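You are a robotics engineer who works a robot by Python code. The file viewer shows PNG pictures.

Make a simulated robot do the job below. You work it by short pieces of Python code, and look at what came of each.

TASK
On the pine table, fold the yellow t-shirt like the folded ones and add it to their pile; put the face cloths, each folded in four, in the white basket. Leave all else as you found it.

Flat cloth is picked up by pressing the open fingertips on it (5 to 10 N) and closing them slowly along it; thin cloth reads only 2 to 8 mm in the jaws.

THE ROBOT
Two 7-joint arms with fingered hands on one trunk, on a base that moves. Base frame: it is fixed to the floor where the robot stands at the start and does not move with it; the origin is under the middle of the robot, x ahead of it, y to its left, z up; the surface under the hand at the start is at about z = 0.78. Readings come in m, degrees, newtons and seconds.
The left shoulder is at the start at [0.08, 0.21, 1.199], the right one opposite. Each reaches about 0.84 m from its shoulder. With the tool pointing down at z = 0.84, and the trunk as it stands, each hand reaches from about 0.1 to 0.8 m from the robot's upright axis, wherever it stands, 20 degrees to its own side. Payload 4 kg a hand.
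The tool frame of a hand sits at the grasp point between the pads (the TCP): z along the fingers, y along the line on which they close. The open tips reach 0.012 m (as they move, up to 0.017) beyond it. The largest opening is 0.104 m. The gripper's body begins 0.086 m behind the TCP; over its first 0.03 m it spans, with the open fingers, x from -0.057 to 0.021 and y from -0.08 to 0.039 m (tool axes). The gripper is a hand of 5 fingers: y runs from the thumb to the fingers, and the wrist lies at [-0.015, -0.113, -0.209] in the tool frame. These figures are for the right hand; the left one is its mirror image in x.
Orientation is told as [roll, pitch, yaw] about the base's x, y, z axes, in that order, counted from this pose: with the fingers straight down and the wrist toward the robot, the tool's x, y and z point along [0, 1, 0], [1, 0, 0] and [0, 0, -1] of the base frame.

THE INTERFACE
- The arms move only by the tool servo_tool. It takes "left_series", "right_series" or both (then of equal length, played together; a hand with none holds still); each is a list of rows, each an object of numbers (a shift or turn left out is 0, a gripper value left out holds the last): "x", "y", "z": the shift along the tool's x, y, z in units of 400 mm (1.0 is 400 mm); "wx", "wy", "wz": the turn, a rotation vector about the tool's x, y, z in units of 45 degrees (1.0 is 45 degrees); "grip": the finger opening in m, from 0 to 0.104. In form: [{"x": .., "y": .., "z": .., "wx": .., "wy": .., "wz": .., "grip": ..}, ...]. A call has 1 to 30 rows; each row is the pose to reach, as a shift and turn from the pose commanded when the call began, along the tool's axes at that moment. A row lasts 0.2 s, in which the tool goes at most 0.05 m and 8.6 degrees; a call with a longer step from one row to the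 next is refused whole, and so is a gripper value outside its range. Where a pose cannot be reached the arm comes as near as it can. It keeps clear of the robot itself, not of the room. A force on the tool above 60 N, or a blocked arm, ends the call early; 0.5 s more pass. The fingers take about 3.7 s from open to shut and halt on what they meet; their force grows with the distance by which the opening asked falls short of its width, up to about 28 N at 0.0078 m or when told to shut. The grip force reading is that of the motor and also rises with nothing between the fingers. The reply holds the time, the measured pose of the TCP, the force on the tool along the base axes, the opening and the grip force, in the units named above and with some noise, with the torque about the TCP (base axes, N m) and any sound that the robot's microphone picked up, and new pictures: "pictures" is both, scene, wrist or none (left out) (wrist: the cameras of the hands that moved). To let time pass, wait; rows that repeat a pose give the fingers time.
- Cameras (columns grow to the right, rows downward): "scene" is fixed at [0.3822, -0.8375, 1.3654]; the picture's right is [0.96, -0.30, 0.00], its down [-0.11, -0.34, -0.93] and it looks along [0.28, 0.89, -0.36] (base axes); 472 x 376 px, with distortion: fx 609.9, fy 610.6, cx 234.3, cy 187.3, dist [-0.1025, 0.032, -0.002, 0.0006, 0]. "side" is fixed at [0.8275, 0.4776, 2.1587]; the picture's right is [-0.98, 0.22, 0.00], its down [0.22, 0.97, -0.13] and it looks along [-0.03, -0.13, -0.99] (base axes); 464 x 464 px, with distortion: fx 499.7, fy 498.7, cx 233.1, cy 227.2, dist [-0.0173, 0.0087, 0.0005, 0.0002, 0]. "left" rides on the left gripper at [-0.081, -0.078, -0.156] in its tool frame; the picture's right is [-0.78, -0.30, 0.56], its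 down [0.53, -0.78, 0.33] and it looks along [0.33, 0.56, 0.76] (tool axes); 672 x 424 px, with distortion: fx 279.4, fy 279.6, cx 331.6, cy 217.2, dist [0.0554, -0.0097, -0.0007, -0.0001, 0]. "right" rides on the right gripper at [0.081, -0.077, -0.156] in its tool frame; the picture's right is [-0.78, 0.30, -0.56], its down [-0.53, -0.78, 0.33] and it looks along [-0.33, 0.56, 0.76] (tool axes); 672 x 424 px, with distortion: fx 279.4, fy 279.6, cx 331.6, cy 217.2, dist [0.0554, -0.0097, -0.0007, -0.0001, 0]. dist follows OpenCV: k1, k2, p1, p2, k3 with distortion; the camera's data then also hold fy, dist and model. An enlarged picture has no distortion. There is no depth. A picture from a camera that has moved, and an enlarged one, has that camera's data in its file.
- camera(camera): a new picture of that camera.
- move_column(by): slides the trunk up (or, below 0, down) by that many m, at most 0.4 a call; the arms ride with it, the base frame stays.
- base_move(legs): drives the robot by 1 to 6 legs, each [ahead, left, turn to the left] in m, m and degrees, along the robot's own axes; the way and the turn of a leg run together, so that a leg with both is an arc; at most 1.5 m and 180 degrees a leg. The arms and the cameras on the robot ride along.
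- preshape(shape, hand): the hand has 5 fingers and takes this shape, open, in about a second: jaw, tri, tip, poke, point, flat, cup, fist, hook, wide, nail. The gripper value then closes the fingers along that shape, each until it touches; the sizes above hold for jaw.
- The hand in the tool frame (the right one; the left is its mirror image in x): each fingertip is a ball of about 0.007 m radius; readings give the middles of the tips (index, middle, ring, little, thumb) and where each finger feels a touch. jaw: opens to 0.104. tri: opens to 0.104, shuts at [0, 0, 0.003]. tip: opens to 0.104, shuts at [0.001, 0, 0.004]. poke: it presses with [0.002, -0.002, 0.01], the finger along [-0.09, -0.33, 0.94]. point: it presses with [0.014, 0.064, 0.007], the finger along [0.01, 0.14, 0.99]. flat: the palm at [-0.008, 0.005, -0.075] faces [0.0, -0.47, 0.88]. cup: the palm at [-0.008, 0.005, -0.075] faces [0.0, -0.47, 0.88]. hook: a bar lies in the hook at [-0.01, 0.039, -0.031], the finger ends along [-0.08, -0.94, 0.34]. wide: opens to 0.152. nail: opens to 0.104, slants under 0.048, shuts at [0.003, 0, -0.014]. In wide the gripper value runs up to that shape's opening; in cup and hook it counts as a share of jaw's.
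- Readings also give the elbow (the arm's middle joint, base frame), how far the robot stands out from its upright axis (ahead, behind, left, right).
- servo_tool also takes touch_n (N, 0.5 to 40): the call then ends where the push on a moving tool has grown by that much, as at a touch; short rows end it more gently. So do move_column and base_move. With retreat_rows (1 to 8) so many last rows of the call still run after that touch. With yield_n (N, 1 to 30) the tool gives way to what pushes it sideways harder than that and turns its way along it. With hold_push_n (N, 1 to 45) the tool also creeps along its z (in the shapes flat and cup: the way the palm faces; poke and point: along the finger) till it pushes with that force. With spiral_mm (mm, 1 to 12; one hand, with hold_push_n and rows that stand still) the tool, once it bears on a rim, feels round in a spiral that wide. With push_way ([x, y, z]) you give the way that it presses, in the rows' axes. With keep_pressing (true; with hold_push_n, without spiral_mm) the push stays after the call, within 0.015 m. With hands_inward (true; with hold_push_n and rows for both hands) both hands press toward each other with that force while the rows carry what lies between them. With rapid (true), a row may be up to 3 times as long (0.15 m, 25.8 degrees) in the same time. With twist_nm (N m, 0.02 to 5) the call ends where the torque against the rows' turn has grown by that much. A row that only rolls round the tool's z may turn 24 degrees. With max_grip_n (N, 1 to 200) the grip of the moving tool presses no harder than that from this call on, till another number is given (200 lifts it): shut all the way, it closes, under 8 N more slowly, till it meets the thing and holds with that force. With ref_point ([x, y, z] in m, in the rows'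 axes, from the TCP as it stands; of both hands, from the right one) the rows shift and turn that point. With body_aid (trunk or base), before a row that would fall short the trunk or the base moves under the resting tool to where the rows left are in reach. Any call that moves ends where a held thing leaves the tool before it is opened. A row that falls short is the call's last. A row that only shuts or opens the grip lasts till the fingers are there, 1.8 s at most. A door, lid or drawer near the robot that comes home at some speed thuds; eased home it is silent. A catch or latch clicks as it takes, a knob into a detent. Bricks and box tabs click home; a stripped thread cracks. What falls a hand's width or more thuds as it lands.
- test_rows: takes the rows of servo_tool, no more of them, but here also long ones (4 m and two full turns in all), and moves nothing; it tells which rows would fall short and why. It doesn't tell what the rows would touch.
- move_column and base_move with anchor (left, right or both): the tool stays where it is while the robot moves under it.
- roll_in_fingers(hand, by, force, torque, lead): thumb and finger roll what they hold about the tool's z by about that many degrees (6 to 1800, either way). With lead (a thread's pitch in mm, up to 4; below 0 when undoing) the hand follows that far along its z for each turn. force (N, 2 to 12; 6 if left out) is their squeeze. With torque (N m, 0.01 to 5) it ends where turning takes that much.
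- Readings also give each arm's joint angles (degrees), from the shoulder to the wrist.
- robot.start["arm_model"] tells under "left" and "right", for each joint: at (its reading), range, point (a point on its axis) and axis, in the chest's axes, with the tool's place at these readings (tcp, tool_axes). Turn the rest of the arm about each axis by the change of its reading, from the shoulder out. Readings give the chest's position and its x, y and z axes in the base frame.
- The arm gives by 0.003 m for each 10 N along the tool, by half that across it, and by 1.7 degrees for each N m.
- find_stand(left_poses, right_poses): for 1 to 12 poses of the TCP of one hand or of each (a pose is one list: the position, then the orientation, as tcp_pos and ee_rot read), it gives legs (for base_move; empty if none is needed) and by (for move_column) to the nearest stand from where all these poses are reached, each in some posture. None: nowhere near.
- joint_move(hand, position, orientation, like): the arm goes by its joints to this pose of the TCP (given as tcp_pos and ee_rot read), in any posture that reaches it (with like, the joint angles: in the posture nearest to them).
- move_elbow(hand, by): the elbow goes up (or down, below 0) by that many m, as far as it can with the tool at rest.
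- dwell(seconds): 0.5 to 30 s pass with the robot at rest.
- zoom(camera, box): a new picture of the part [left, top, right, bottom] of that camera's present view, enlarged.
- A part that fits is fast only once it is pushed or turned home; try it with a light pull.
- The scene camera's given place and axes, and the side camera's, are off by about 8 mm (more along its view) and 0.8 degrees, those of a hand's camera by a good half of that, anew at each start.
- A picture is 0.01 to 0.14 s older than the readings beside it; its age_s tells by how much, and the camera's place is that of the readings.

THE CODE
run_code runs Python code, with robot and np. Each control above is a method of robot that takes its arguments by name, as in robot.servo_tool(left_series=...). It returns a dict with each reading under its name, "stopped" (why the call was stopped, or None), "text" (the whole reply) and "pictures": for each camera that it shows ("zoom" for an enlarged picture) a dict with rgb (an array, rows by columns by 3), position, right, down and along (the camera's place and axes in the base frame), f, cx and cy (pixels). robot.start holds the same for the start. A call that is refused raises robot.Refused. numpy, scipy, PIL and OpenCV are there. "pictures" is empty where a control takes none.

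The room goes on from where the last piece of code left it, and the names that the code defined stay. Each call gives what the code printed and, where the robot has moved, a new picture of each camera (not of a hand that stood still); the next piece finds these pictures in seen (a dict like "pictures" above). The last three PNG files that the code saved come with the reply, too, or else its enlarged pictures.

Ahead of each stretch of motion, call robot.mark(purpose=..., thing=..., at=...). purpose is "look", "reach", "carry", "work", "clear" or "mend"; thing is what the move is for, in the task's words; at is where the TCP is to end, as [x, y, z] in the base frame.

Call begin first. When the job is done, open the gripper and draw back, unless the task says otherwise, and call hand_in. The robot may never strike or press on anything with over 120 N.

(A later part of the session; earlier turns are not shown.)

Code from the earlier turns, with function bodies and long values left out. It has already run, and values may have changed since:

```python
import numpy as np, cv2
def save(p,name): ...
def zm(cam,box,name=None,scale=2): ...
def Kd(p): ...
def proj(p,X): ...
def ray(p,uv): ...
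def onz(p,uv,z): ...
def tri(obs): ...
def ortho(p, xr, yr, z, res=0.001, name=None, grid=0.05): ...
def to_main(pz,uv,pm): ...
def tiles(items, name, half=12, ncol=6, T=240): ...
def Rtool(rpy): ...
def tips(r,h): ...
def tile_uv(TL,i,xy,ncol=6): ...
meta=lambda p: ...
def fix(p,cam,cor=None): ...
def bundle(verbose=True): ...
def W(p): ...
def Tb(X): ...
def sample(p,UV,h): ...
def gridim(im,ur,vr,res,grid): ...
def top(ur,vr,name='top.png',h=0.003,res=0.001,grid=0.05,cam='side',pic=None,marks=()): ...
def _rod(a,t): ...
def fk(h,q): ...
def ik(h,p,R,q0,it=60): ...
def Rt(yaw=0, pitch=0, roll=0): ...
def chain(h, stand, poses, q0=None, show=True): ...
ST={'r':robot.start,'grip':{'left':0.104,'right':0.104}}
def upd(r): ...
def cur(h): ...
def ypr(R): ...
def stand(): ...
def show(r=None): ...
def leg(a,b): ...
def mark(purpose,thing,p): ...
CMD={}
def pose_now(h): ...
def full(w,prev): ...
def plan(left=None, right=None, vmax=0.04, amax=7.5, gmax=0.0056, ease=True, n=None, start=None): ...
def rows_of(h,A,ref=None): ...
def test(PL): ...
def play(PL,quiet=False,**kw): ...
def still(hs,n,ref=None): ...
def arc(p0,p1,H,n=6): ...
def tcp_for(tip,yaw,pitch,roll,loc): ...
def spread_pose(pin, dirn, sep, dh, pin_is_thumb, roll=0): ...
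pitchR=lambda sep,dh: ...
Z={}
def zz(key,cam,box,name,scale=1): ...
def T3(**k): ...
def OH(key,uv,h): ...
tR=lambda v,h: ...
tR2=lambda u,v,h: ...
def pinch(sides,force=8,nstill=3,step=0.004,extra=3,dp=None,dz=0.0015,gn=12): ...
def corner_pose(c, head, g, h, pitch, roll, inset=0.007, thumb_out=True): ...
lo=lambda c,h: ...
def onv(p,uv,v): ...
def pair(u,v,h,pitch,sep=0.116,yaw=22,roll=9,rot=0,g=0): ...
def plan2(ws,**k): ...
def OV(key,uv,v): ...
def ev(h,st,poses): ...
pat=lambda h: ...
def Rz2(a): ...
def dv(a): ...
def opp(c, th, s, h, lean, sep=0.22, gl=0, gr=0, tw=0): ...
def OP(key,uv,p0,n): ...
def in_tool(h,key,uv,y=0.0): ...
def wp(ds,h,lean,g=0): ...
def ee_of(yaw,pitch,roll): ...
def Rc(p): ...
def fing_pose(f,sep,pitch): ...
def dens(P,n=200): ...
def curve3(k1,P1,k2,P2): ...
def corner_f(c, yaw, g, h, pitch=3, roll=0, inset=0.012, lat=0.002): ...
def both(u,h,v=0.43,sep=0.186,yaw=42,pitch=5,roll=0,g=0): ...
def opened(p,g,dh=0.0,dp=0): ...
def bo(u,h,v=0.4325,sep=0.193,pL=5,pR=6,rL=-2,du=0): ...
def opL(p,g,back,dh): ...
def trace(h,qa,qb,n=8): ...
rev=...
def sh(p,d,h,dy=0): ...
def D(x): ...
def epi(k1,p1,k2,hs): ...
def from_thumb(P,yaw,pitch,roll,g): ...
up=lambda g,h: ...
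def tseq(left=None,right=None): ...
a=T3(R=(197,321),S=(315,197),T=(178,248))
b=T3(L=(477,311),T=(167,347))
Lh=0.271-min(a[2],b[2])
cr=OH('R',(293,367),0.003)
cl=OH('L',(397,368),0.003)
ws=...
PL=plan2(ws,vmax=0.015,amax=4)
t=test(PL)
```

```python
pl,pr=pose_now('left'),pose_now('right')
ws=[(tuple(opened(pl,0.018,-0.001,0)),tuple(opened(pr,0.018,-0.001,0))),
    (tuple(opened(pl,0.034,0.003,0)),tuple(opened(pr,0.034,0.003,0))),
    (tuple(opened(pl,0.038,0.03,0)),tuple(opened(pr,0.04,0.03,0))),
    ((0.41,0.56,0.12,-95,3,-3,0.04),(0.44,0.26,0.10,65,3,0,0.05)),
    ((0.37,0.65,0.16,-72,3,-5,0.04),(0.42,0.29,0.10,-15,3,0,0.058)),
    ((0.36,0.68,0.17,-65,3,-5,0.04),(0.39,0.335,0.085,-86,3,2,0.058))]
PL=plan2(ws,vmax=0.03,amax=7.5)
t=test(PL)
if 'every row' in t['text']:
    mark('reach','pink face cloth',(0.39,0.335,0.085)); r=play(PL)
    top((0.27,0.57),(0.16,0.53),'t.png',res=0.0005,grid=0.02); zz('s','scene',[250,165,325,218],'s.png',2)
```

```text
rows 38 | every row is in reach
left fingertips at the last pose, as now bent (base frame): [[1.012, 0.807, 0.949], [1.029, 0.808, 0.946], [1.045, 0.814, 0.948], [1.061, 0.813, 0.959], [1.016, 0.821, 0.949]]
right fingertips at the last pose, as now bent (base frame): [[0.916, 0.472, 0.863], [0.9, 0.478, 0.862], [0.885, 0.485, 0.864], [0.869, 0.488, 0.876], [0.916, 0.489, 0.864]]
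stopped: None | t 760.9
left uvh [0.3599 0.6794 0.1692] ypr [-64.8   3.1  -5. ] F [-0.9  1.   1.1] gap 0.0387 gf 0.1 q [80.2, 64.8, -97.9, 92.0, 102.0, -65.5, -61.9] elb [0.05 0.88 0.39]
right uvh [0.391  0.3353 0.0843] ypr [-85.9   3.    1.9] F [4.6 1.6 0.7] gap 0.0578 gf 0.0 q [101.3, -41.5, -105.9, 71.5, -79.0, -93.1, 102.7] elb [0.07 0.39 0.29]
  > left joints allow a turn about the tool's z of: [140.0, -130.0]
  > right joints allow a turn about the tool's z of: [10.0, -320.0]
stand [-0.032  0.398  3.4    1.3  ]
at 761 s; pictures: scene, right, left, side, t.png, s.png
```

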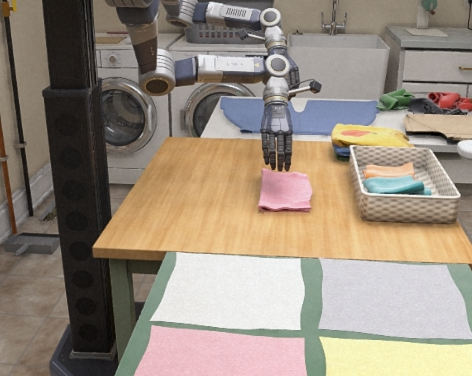

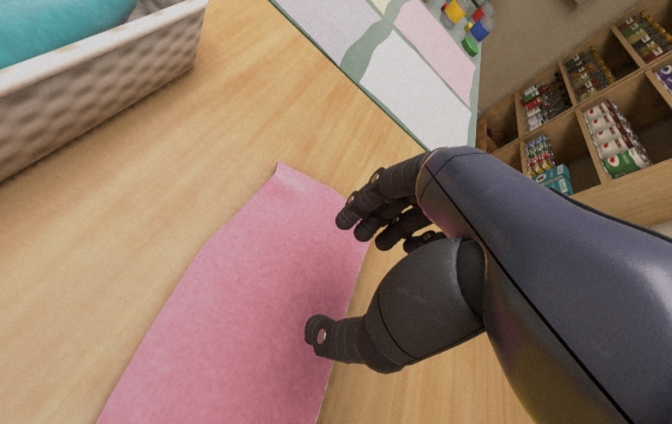

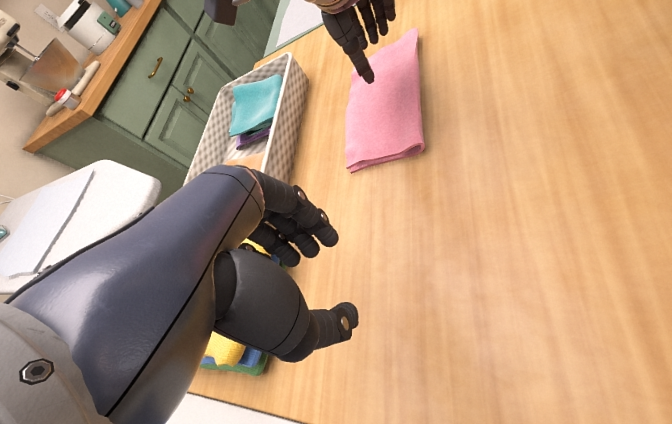

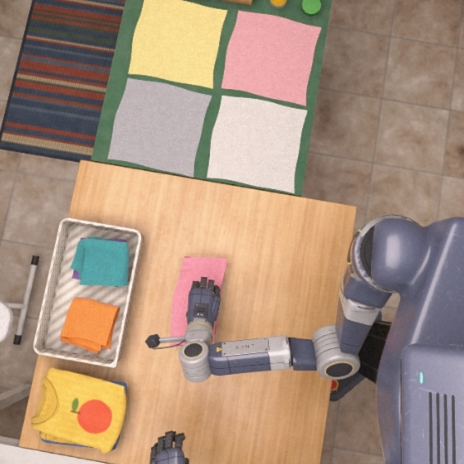

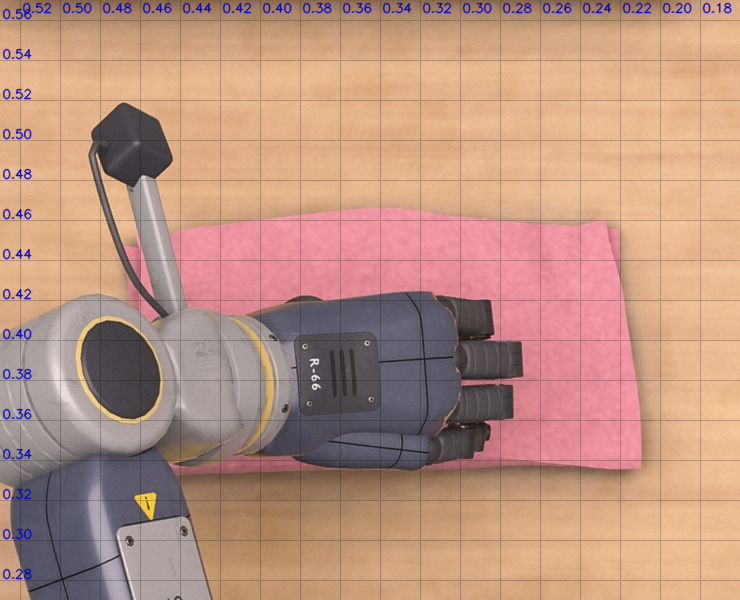

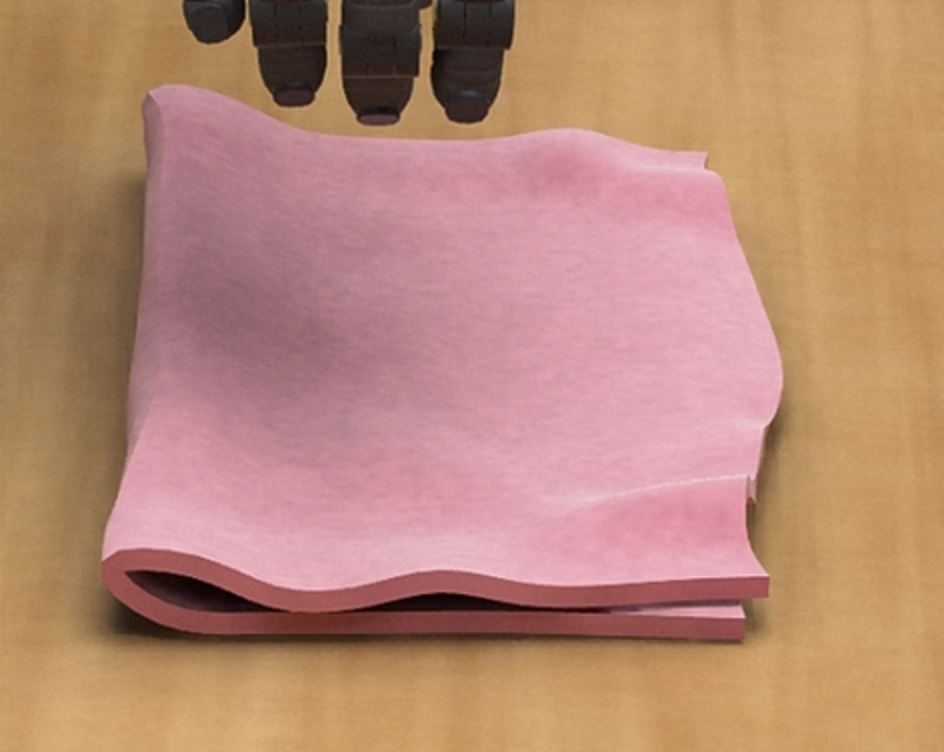

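```python
v=0.337
tseq(right=[(0.394,v,0.05,-89,3,2,0),(0.394,v,0.015,-89,6,2,0),(0.396,v,0.14,-88,4,0,0),(0.46,v+0.03,0.21,-65,8,0,0),(0.60,0.42,0.24,-20,18,0,0),(0.70,0.45,0.23,0,30,0,0),(0.72,0.45,0.18,0,48,0,0),(0.63,0.45,0.09,0,36,0,0)])
PL=plan(right=[(0.394,v,0.052,-89,3,2,0.058),(0.394,v,0.023,-89,3,2,0.058)],vmax=0.025)
t=test(PL)
if 'every row' in t['text']:
    r=play(PL,quiet=True)
    mark('work','pink face cloth',(0.394,v,0.016))
    r=pinch({'right':0},force=8,dp={'right':3},step=0.005)
    print(r['right_fingertips'])
    zz('r','right',[190,140,450,380],'r.png',2); zz('s','scene',[250,160,325,215],'s.png',1); zz('l','left',[330,20,440,180],'l.png',1)
```

```text
right hand would fall short: row 5, 6, 7, 8 (row 5: joint 1, 2 at its end (1 is at the shoulder); short by 0.062 m and 17.0 degrees; another posture of the arm reaches the last pose; with body_aid the robot looks for a place from which the rows are in reach)
right fingertips at the last pose, as now bent (base frame): [[1.211, 0.494, 0.89], [1.205, 0.478, 0.889], [1.197, 0.464, 0.893], [1.186, 0.452, 0.904], [1.154, 0.511, 0.847]]
rows 5 | every row is in reach
right fingertips at the last pose, as now bent (base frame): [[0.911, 0.45, 0.801], [0.896, 0.456, 0.801], [0.88, 0.462, 0.804], [0.865, 0.466, 0.816], [0.932, 0.52, 0.799]]
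stopped: None | t 764.7
left uvh [0.3596 0.6794 0.1695] ypr [-64.7   3.1  -5. ] F [-0.3  0.8  0.5] gap 0.0387 gf 0.1 q [80.2, 64.9, -97.8, 92.1, 102.0, -65.6, -61.8] elb [0.05 0.88 0.39]
right uvh [0.3935 0.3371 0.016 ] ypr [-89.2   4.    2.2] F [ 3.4 -2.6  7.1] gap 0.0246 gf 2.8 q [107.3, -41.9, -102.2, 55.7, -82.8, -85.8, 115.7] elb [0.09 0.39 0.29]
  > right hand out of reach, approached as far as the arm can: row 9 (row 9: joint 1 at its end (1 is at the shoulder); short by 0.0 m and 0.0 degrees)
  > right joints allow a turn about the tool's z of: [0.0, -310.0]
stand [-0.031  0.398  3.4    1.3  ]
[[0.0056, 0.017, 0.003], [-0.0109, 0.0201, 0.0034], [-0.0272, 0.0165, -0.0003], [-0.043, 0.0176, -0.0123], [0.0004, -0.0118, 0.0008]]
at 765 s; pictures: scene, right, side, r.png, s.png, l.png
```

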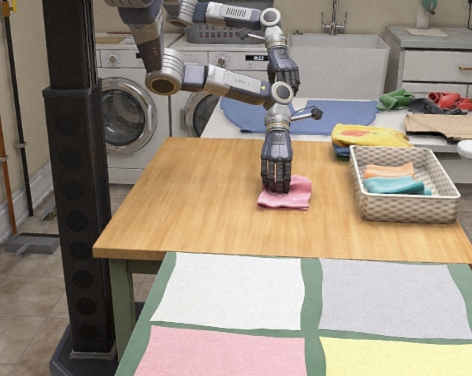

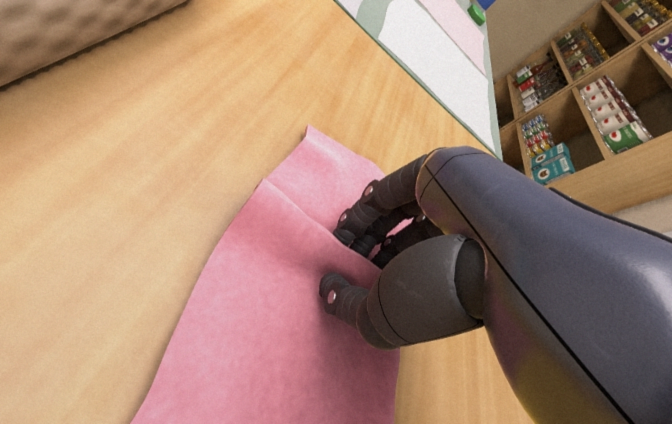

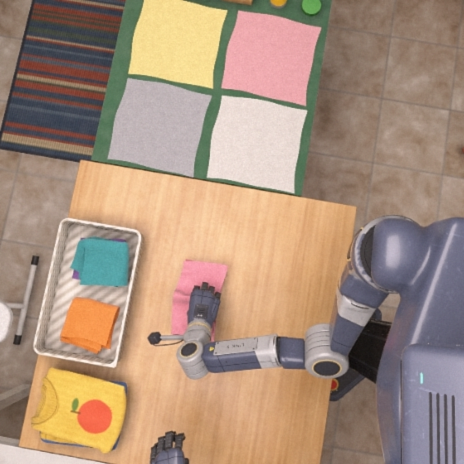

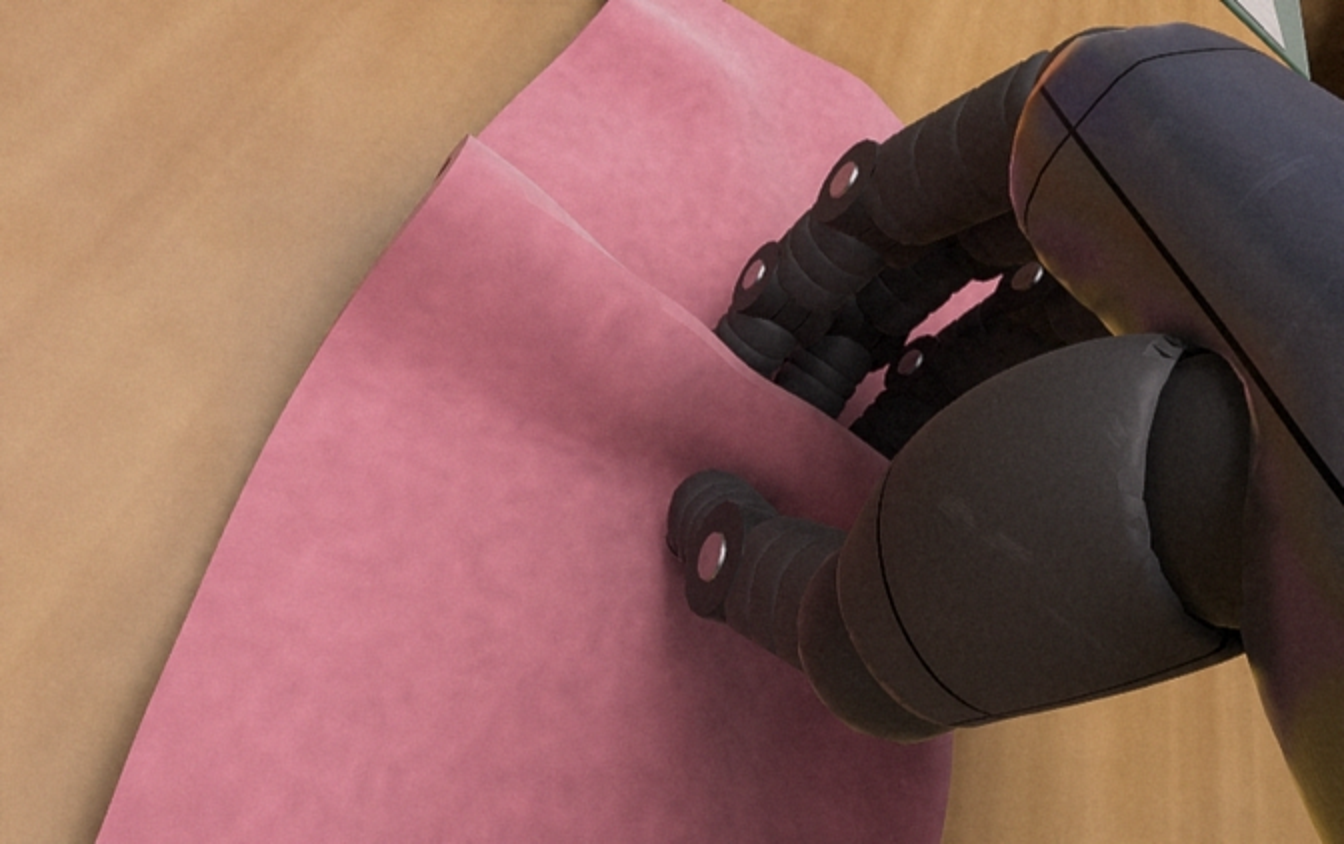

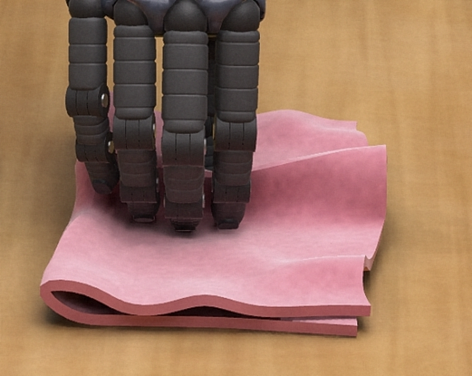

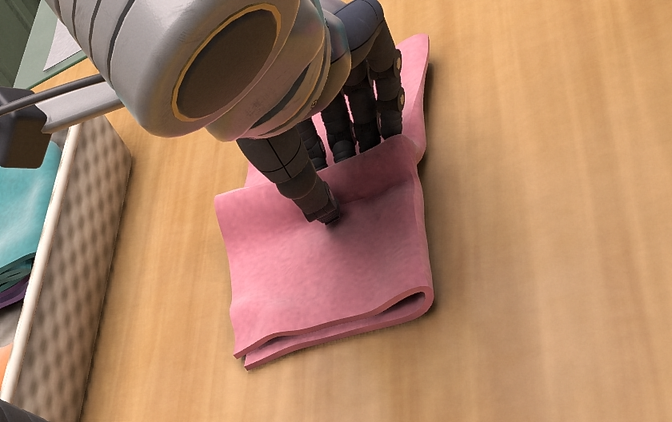

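```python
r=upd(robot.servo_tool(right_series=[{'grip':g} for g in (0.024,0.019,0.014,0.009,0.004,0.0,0.0,0.0)],max_grip_n=12))
CMD.pop('right',None); ST['grip']['right']=0.0; show(r); print(r['right_fingertips'],pose_now('right'))
zz('r','right',[190,140,450,380],'r.png',1); zz('l','left',[330,20,440,180],'l.png',1)
v=0.337
end=[(0.60,0.42,0.24,0,18,0,0),(0.70,0.45,0.23,0,30,0,0),(0.72,0.45,0.18,0,48,0,0),(0.63,0.45,0.09,0,36,0,0)]
for name,mid in dict(a=[(0.40,0.31,0.18,-60,4,0,0),(0.41,0.29,0.19,-15,4,0,0),(0.44,0.29,0.20,15,5,0,0),(0.52,0.35,0.23,10,10,0,0)],
                     b=[(0.40,0.33,0.18,-50,4,0,0),(0.42,0.33,0.20,0,4,0,0),(0.50,0.37,0.23,0,10,0,0)],
                     c=[(0.39,0.30,0.17,-50,4,0,0),(0.40,0.28,0.18,0,4,0,0),(0.43,0.29,0.20,40,4,0,0),(0.52,0.35,0.23,20,10,0,0)]).items():
    PL=plan(right=[(0.394,v,0.08,-87,4,1,0),(0.394,v,0.14,-83,4,0,0)]+mid+end,vmax=0.025,amax=6); print(name); test(PL)
```

```text
stopped: None | t 766.8
left uvh [0.3595 0.6796 0.1696] ypr [-64.7   3.1  -5. ] F [0.6 1.1 0.2] gap 0.0387 gf 0.2 q [80.2, 64.9, -97.8, 92.2, 102.0, -65.6, -61.8] elb [0.05 0.88 0.39]
right uvh [0.3933 0.338  0.0164] ypr [-89.1   4.    2.1] F [ 1.5 -1.6  7. ] gap 0.0163 gf 11.7 q [106.5, -45.7, -94.4, 55.9, -89.9, -82.1, 115.3] elb [0.09 0.4  0.31]
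  > left_mean force: [0.79, 0.88, 0.23]
  > right_mean force: [0.98, -2.71, 6.69]
  > right joints allow a turn about the tool's z of: [0.0, -310.0]
stand [-0.031  0.398  3.4    1.3  ]
[[0.0061, 0.0149, 0.0029], [-0.0105, 0.0148, 0.0029], [-0.027, 0.0125, 0.001], [-0.0432, 0.0129, -0.0128], [0.0016, -0.0089, 0.0012]] [ 3.93284424e-01  3.37970238e-01  1.64000000e-02 -8.91000000e+01
  4.00000000e+00  2.10000000e+00  0.00000000e+00]
a
rows 45 | right hand would fall short: row 16, 17, 18, 19, 20, 21, 22, 23, 24, 25, 26, 27, 28, 29, 30 (row 16: joint 1 at its end (1 is at the shoulder); short by 0.015 m and 1.0 degrees; another posture of the arm reaches the last pose; with body_aid the robot looks for a place from which the rows are in reach)
right fingertips at the last pose, as now bent (base frame): [[1.196, 0.499, 0.875], [1.189, 0.483, 0.875], [1.18, 0.47, 0.875], [1.167, 0.458, 0.886], [1.175, 0.502, 0.863]]
b
rows 42 | right hand would fall short: row 20, 21, 22, 23, 24, 25, 26, 27, 28, 29, 30 (row 20: joint 1, 2 at its end (1 is at the shoulder); short by 0.05 m and 4.0 degrees; another posture of the arm reaches the last pose; with body_aid the robot looks for a place from which the rows are in reach)
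right fingertips at the last pose, as now bent (base frame): [[1.196, 0.499, 0.875], [1.189, 0.483, 0.875], [1.18, 0.47, 0.875], [1.167, 0.458, 0.886], [1.175, 0.502, 0.863]]
c
rows 50 | right hand would fall short: row 16, 17, 18, 19, 20, 21, 22, 23, 24, 25, 26, 27, 28, 29, 30 (row 16: joint 1 at its end (1 is at the shoulder); short by 0.008 m and 7.0 degrees; another posture of the arm reaches the last pose; with body_aid the robot looks for a place from which the rows are in reach)
right fingertips at the last pose, as now bent (base frame): [[1.196, 0.499, 0.875], [1.189, 0.483, 0.875], [1.18, 0.47, 0.875], [1.167, 0.458, 0.886], [1.175, 0.502, 0.863]]
at 767 s; pictures: scene, right, side, r.png, l.png
```

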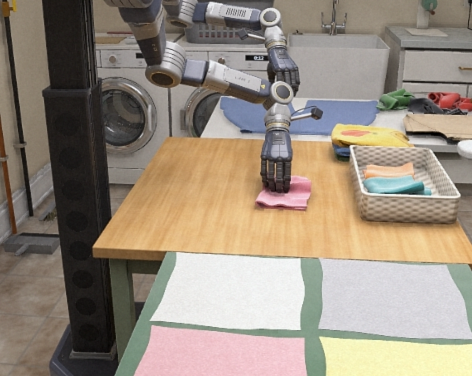

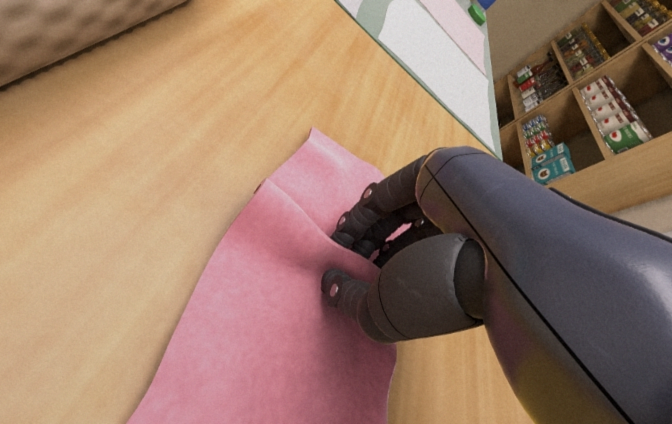

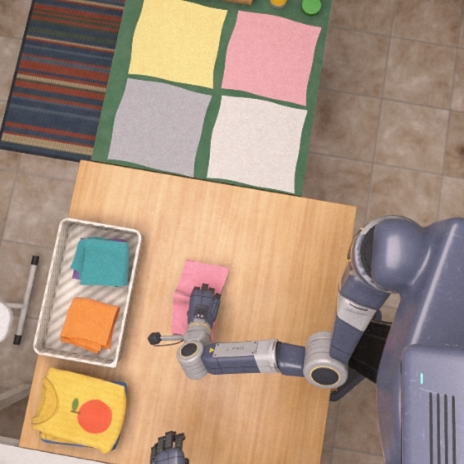

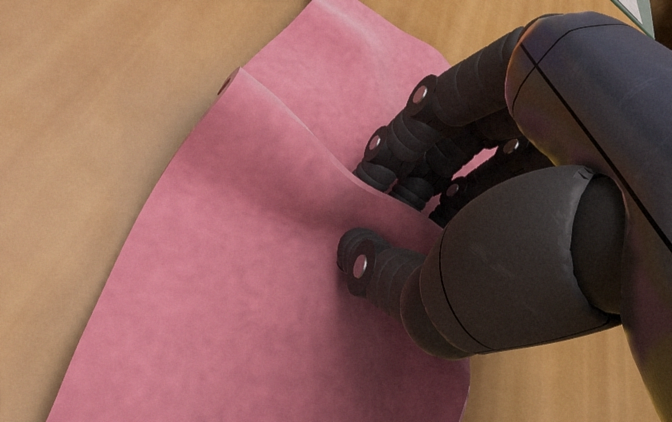

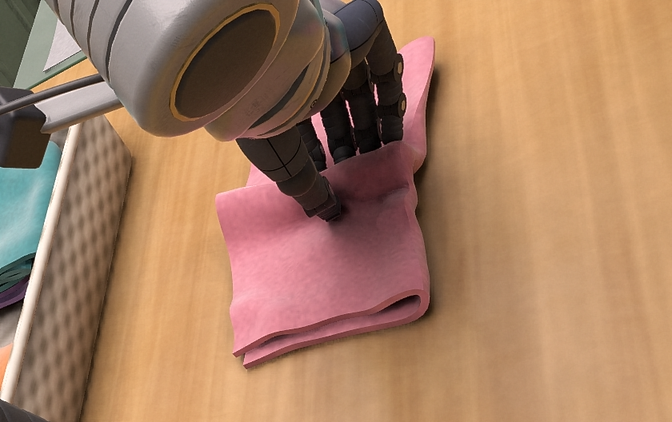

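```python
import itertools,io,contextlib
res=[]
for (u1,v1,h1,y1),(u2,v2,h2,y2) in itertools.product([(0.36,0.28,0.16,-30),(0.36,0.33,0.16,-20),(0.33,0.26,0.16,-20),(0.38,0.24,0.16,-20)],[(0.36,0.30,0.17,35),(0.38,0.36,0.18,15),(0.34,0.34,0.18,20),(0.37,0.26,0.17,55)]):
    PL=plan(right=[(0.394,v,0.08,-87,4,1,0),(0.39,v-0.005,0.135,-80,4,0,0),(u1,v1,h1,y1,4,0,0),(u2,v2,h2,y2,4,0,0),(0.48,0.38,0.22,max(10,y2/2),8,0,0)]+end,vmax=0.025,amax=6)
    with contextlib.redirect_stdout(io.StringIO()): t=test(PL)
    print((u1,v1,h1,y1),(u2,v2,h2,y2),len(PL['right']),t['text'][:60].replace('\n',' '))
```

```text
(0.36, 0.28, 0.16, -30) (0.36, 0.3, 0.17, 35) 51 right hand would fall short: row 9, 10, 11, 12, 13, 14, 15, 
(0.36, 0.28, 0.16, -30) (0.38, 0.36, 0.18, 15) 46 right hand would fall short: row 10, 11, 12, 13, 14, 20, 21,
(0.36, 0.28, 0.16, -30) (0.34, 0.34, 0.18, 20) 48 right hand would fall short: row 10, 11, 12, 13, 14, 15, 16,
(0.36, 0.28, 0.16, -30) (0.37, 0.26, 0.17, 55) 55 right hand would fall short: row 9, 10, 11, 12, 13, 14, 15, 
(0.36, 0.33, 0.16, -20) (0.36, 0.3, 0.17, 35) 51 every row is in reach right fingertips at the last pose, as 
(0.36, 0.33, 0.16, -20) (0.38, 0.36, 0.18, 15) 46 every row is in reach right fingertips at the last pose, as 
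(0.36, 0.33, 0.16, -20) (0.34, 0.34, 0.18, 20) 48 right hand would fall short: row 10 (row 10: the arm would m
(0.36, 0.33, 0.16, -20) (0.37, 0.26, 0.17, 55) 55 right hand would fall short: row 8 (row 8: the arm would mee
(0.33, 0.26, 0.16, -20) (0.36, 0.3, 0.17, 35) 51 right hand would fall short: row 8 (row 8: the arm would mee
(0.33, 0.26, 0.16, -20) (0.38, 0.36, 0.18, 15) 46 right hand would fall short: row 8 (row 8: the arm would mee
(0.33, 0.26, 0.16, -20) (0.34, 0.34, 0.18, 20) 48 right hand would fall short: row 8 (row 8: the arm would mee
(0.33, 0.26, 0.16, -20) (0.37, 0.26, 0.17, 55) 55 right hand would fall short: row 7 (row 7: the arm would mee
(0.38, 0.24, 0.16, -20) (0.36, 0.3, 0.17, 35) 51 every row is in reach right fingertips at the last pose, as 
(0.38, 0.24, 0.16, -20) (0.38, 0.36, 0.18, 15) 46 right hand would fall short: row 20, 21, 22, 23, 24, 25, 26,
(0.38, 0.24, 0.16, -20) (0.34, 0.34, 0.18, 20) 48 right hand would fall short: row 13, 14, 21, 22, 23, 24, 25,
(0.38, 0.24, 0.16, -20) (0.37, 0.26, 0.17, 55) 55 every row is in reach right fingertips at the last pose, as
at 767 s; pictures: scene, side
```

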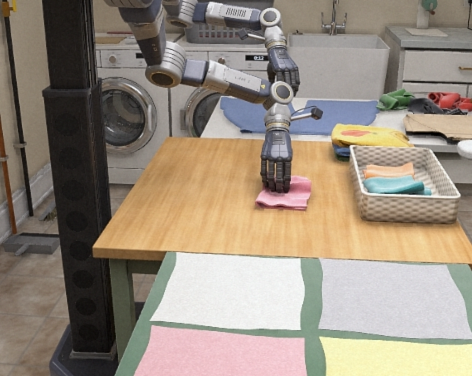

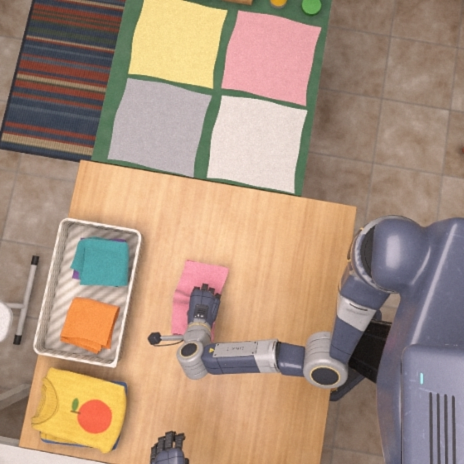

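```python
PL=plan(right=[(0.3935,0.338,0.04,-88.5,4,1.5,0),(0.393,0.338,0.095,-86,4,1,0)],vmax=0.012)
t=test(PL)
if 'every row' in t['text']:
    mark('work','pink face cloth',(0.39,0.337,0.15)); r=play(PL)
    zz('r','right',[190,140,450,380],'r.png',2); zz('s','scene',[245,140,325,210],'s.png',1); zz('l','left',[310,0,440,170],'l.png',1)
```

```text
rows 9 | every row is in reach
right fingertips at the last pose, as now bent (base frame): [[0.92, 0.469, 0.872], [0.903, 0.475, 0.871], [0.889, 0.483, 0.873], [0.874, 0.488, 0.885], [0.922, 0.494, 0.872]]
stopped: None | t 769.1
left uvh [0.3597 0.6794 0.1696] ypr [-64.7   3.1  -5. ] F [0.4 1.1 0.1] gap 0.0387 gf 0.0 q [80.3, 64.9, -97.8, 92.2, 102.0, -65.6, -61.8] elb [0.05 0.88 0.39]
right uvh [0.3938 0.336  0.0936] ypr [-85.9   4.1   1.1] F [2.7 0.6 1.5] gap 0.0125 gf 11.8 q [100.6, -50.0, -95.3, 70.8, -91.3, -87.1, 101.2] elb [0.07 0.42 0.32]
  > right joints allow a turn about the tool's z of: [10.0, -320.0]
stand [-0.032  0.398  3.4    1.3  ]
at 769 s; pictures: scene, right, side, r.png, s.png, l.png
```

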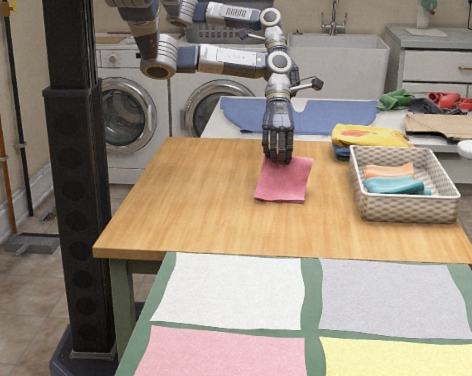

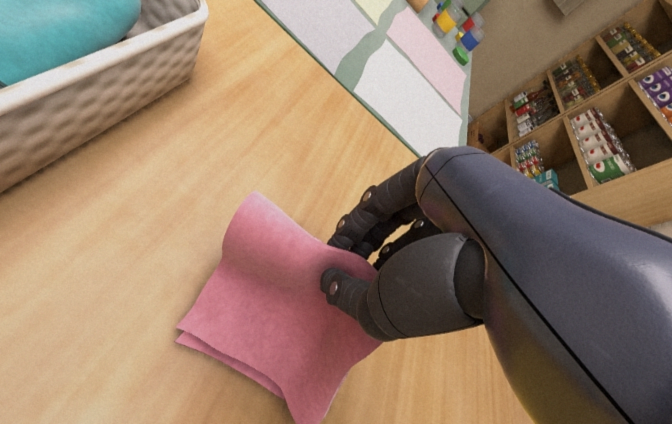

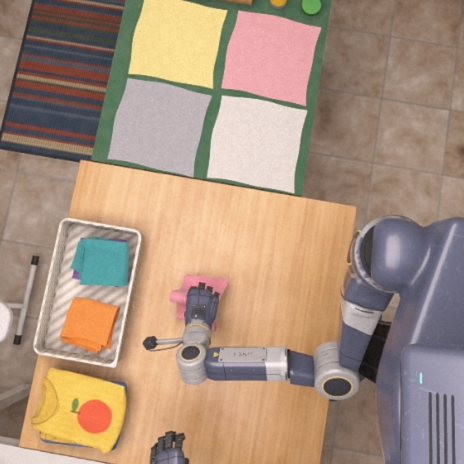

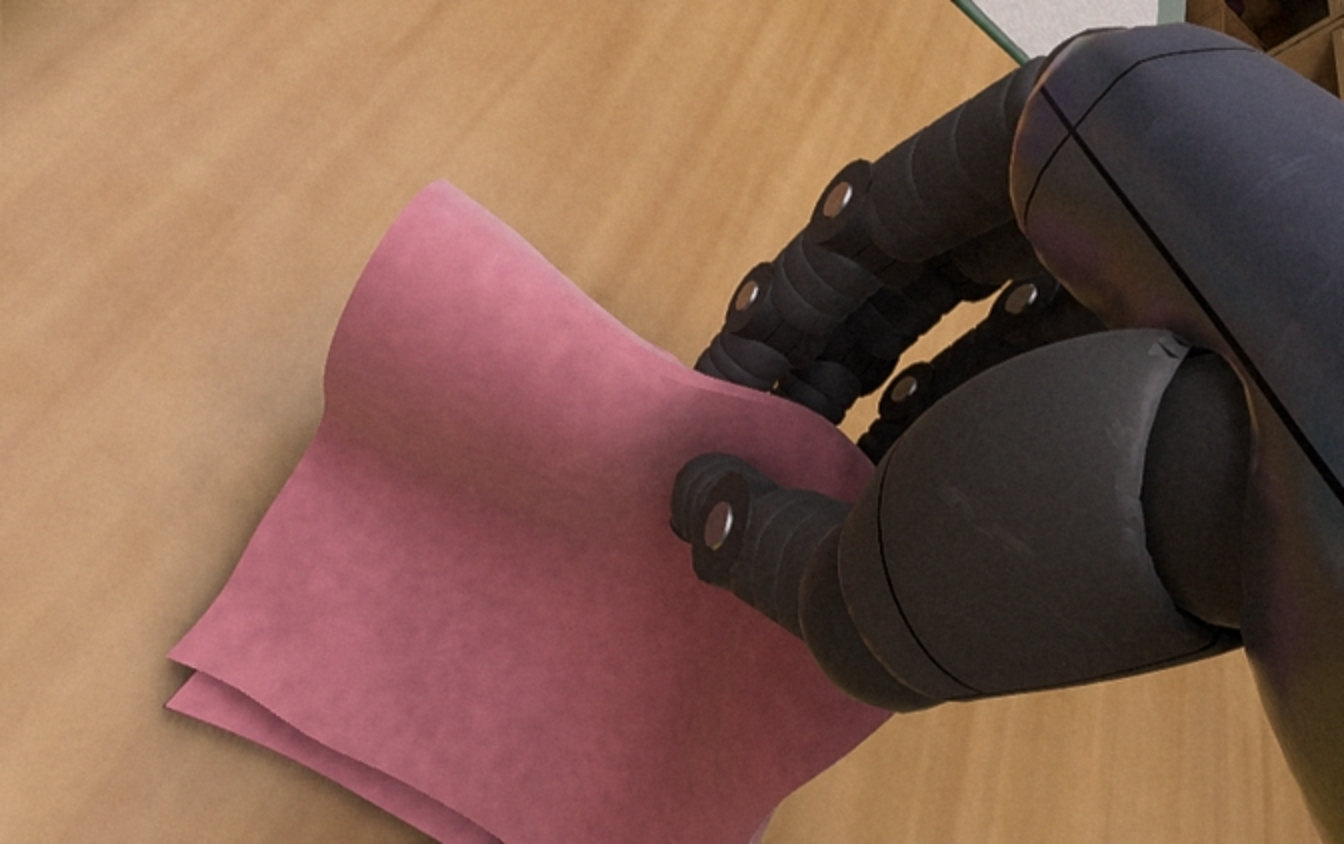

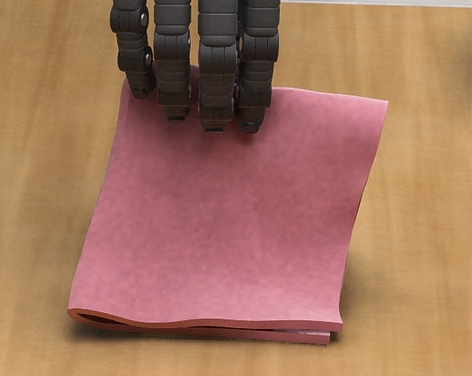

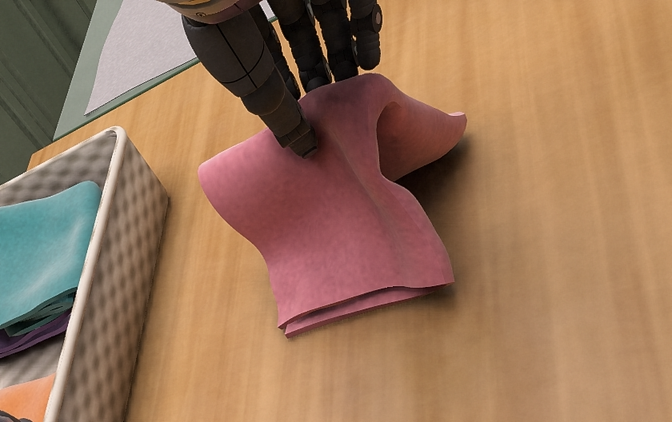

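```python
ok=None
for (u1,v1,h1,y1),(u2,v2,h2,y2) in [((0.365,0.33,0.17,-20),(0.38,0.36,0.18,15)),((0.36,0.33,0.16,-20),(0.38,0.36,0.18,15)),((0.365,0.33,0.17,-20),(0.365,0.31,0.18,35)),((0.36,0.33,0.16,-20),(0.36,0.30,0.17,35)),((0.38,0.24,0.16,-20),(0.36,0.30,0.17,35))]:
    A=[(0.39,0.335,0.148,-76,4,0,0),(u1,v1,h1,y1,4,0,0),(u2,v2,h2,y2,4,0,0)]
    PLa=plan(right=A,vmax=0.02,amax=6); PL=plan(right=A+[(0.48,0.38,0.22,max(10,y2/2),8,0,0)]+end,vmax=0.025,amax=6)
    with contextlib.redirect_stdout(io.StringIO()): t=test(PL); ta=test(PLa)
    print((u1,v1,h1,y1),(u2,v2,h2,y2),t['text'][:70].replace('\n',' '),'|',ta['text'][:70].replace('\n',' '))
    if ok is None and 'every row' in t['text'] and 'every row' in ta['text']: ok=PLa
if ok is not None:
    mark('carry','pink face cloth',(0.64,0.45,0.10)); r=play(ok)
    zz('r','right',[150,140,450,400],'r.png',1); zz('s','scene',[245,110,335,205],'s.png',1)
```

```text
(0.365, 0.33, 0.17, -20) (0.38, 0.36, 0.18, 15) every row is in reach right fingertips at the last pose, as now bent ( | every row is in reach right fingertips at the last pose, as now bent (
(0.36, 0.33, 0.16, -20) (0.38, 0.36, 0.18, 15) every row is in reach right fingertips at the last pose, as now bent ( | every row is in reach right fingertips at the last pose, as now bent (
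(0.365, 0.33, 0.17, -20) (0.365, 0.31, 0.18, 35) every row is in reach right fingertips at the last pose, as now bent ( | every row is in reach right fingertips at the last pose, as now bent (
(0.36, 0.33, 0.16, -20) (0.36, 0.3, 0.17, 35) every row is in reach right fingertips at the last pose, as now bent ( | every row is in reach right fingertips at the last pose, as now bent (
(0.38, 0.24, 0.16, -20) (0.36, 0.3, 0.17, 35) every row is in reach right fingertips at the last pose, as now bent ( | every row is in reach right fingertips at the last pose, as now bent (
stopped: None | t 774.0
left uvh [0.3598 0.6795 0.1696] ypr [-64.7   3.1  -5. ] F [1.5 1.3 0.3] gap 0.0387 gf 0.0 q [80.3, 65.0, -97.7, 92.1, 102.1, -65.7, -61.9] elb [0.05 0.88 0.39]
right uvh [0.3805 0.3604 0.1797] ypr [14.9  4.   0. ] F [2.  1.2 0.9] gap 0.0098 gf 12.5 q [66.7, -10.7, -88.1, 118.5, -14.8, -76.6, 3.7] elb [0.01 0.23 0.22]
  > right joints allow a turn about the tool's z of: [130.0, -40.0]
stand [-0.032  0.398  3.4    1.299]
at 775 s; pictures: scene, right, side, r.png, s.png
```

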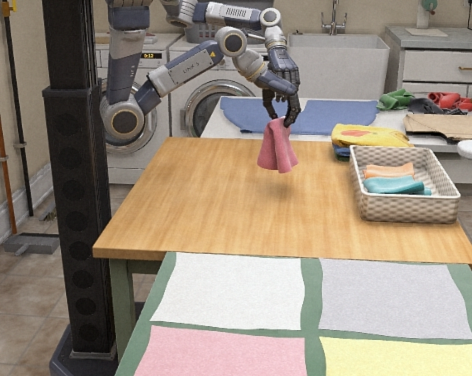

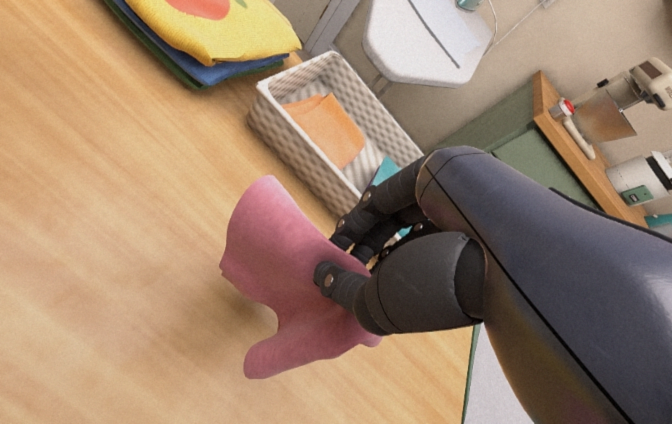

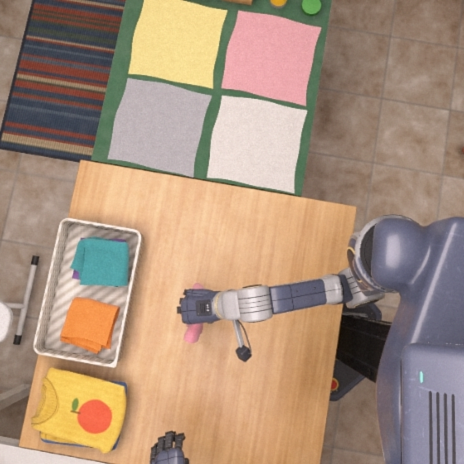

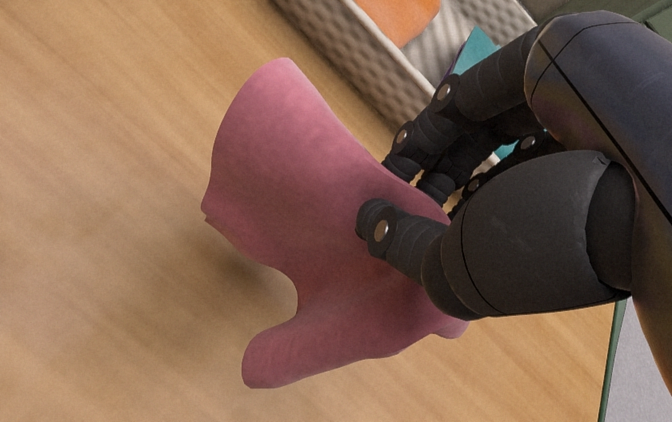

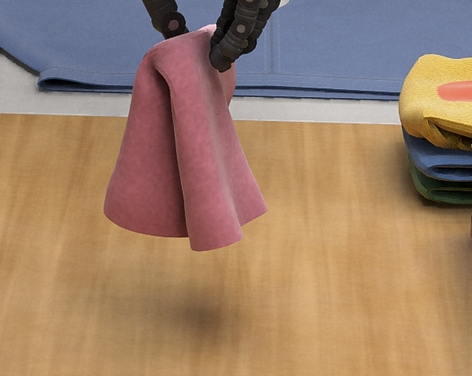

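```python
pm=fix(robot.camera(camera='left')['pictures']['left'],'left'); c=proj(pm,W(np.array([[0.38,0.36,0.12]])))[0]; print(c)
zz('l','left',[int(c[0]-75),max(0,int(c[1]-65)),int(c[0]+75),int(c[1]+65)],'l.png',2)
zz('s','scene',[250,112,310,180],'s.png',2)
zz('r','right',[200,165,400,395],'r.png',2)
```

```text
[362.14208579  43.24637501]
at 775 s; pictures: l.png, s.png, r.png
```

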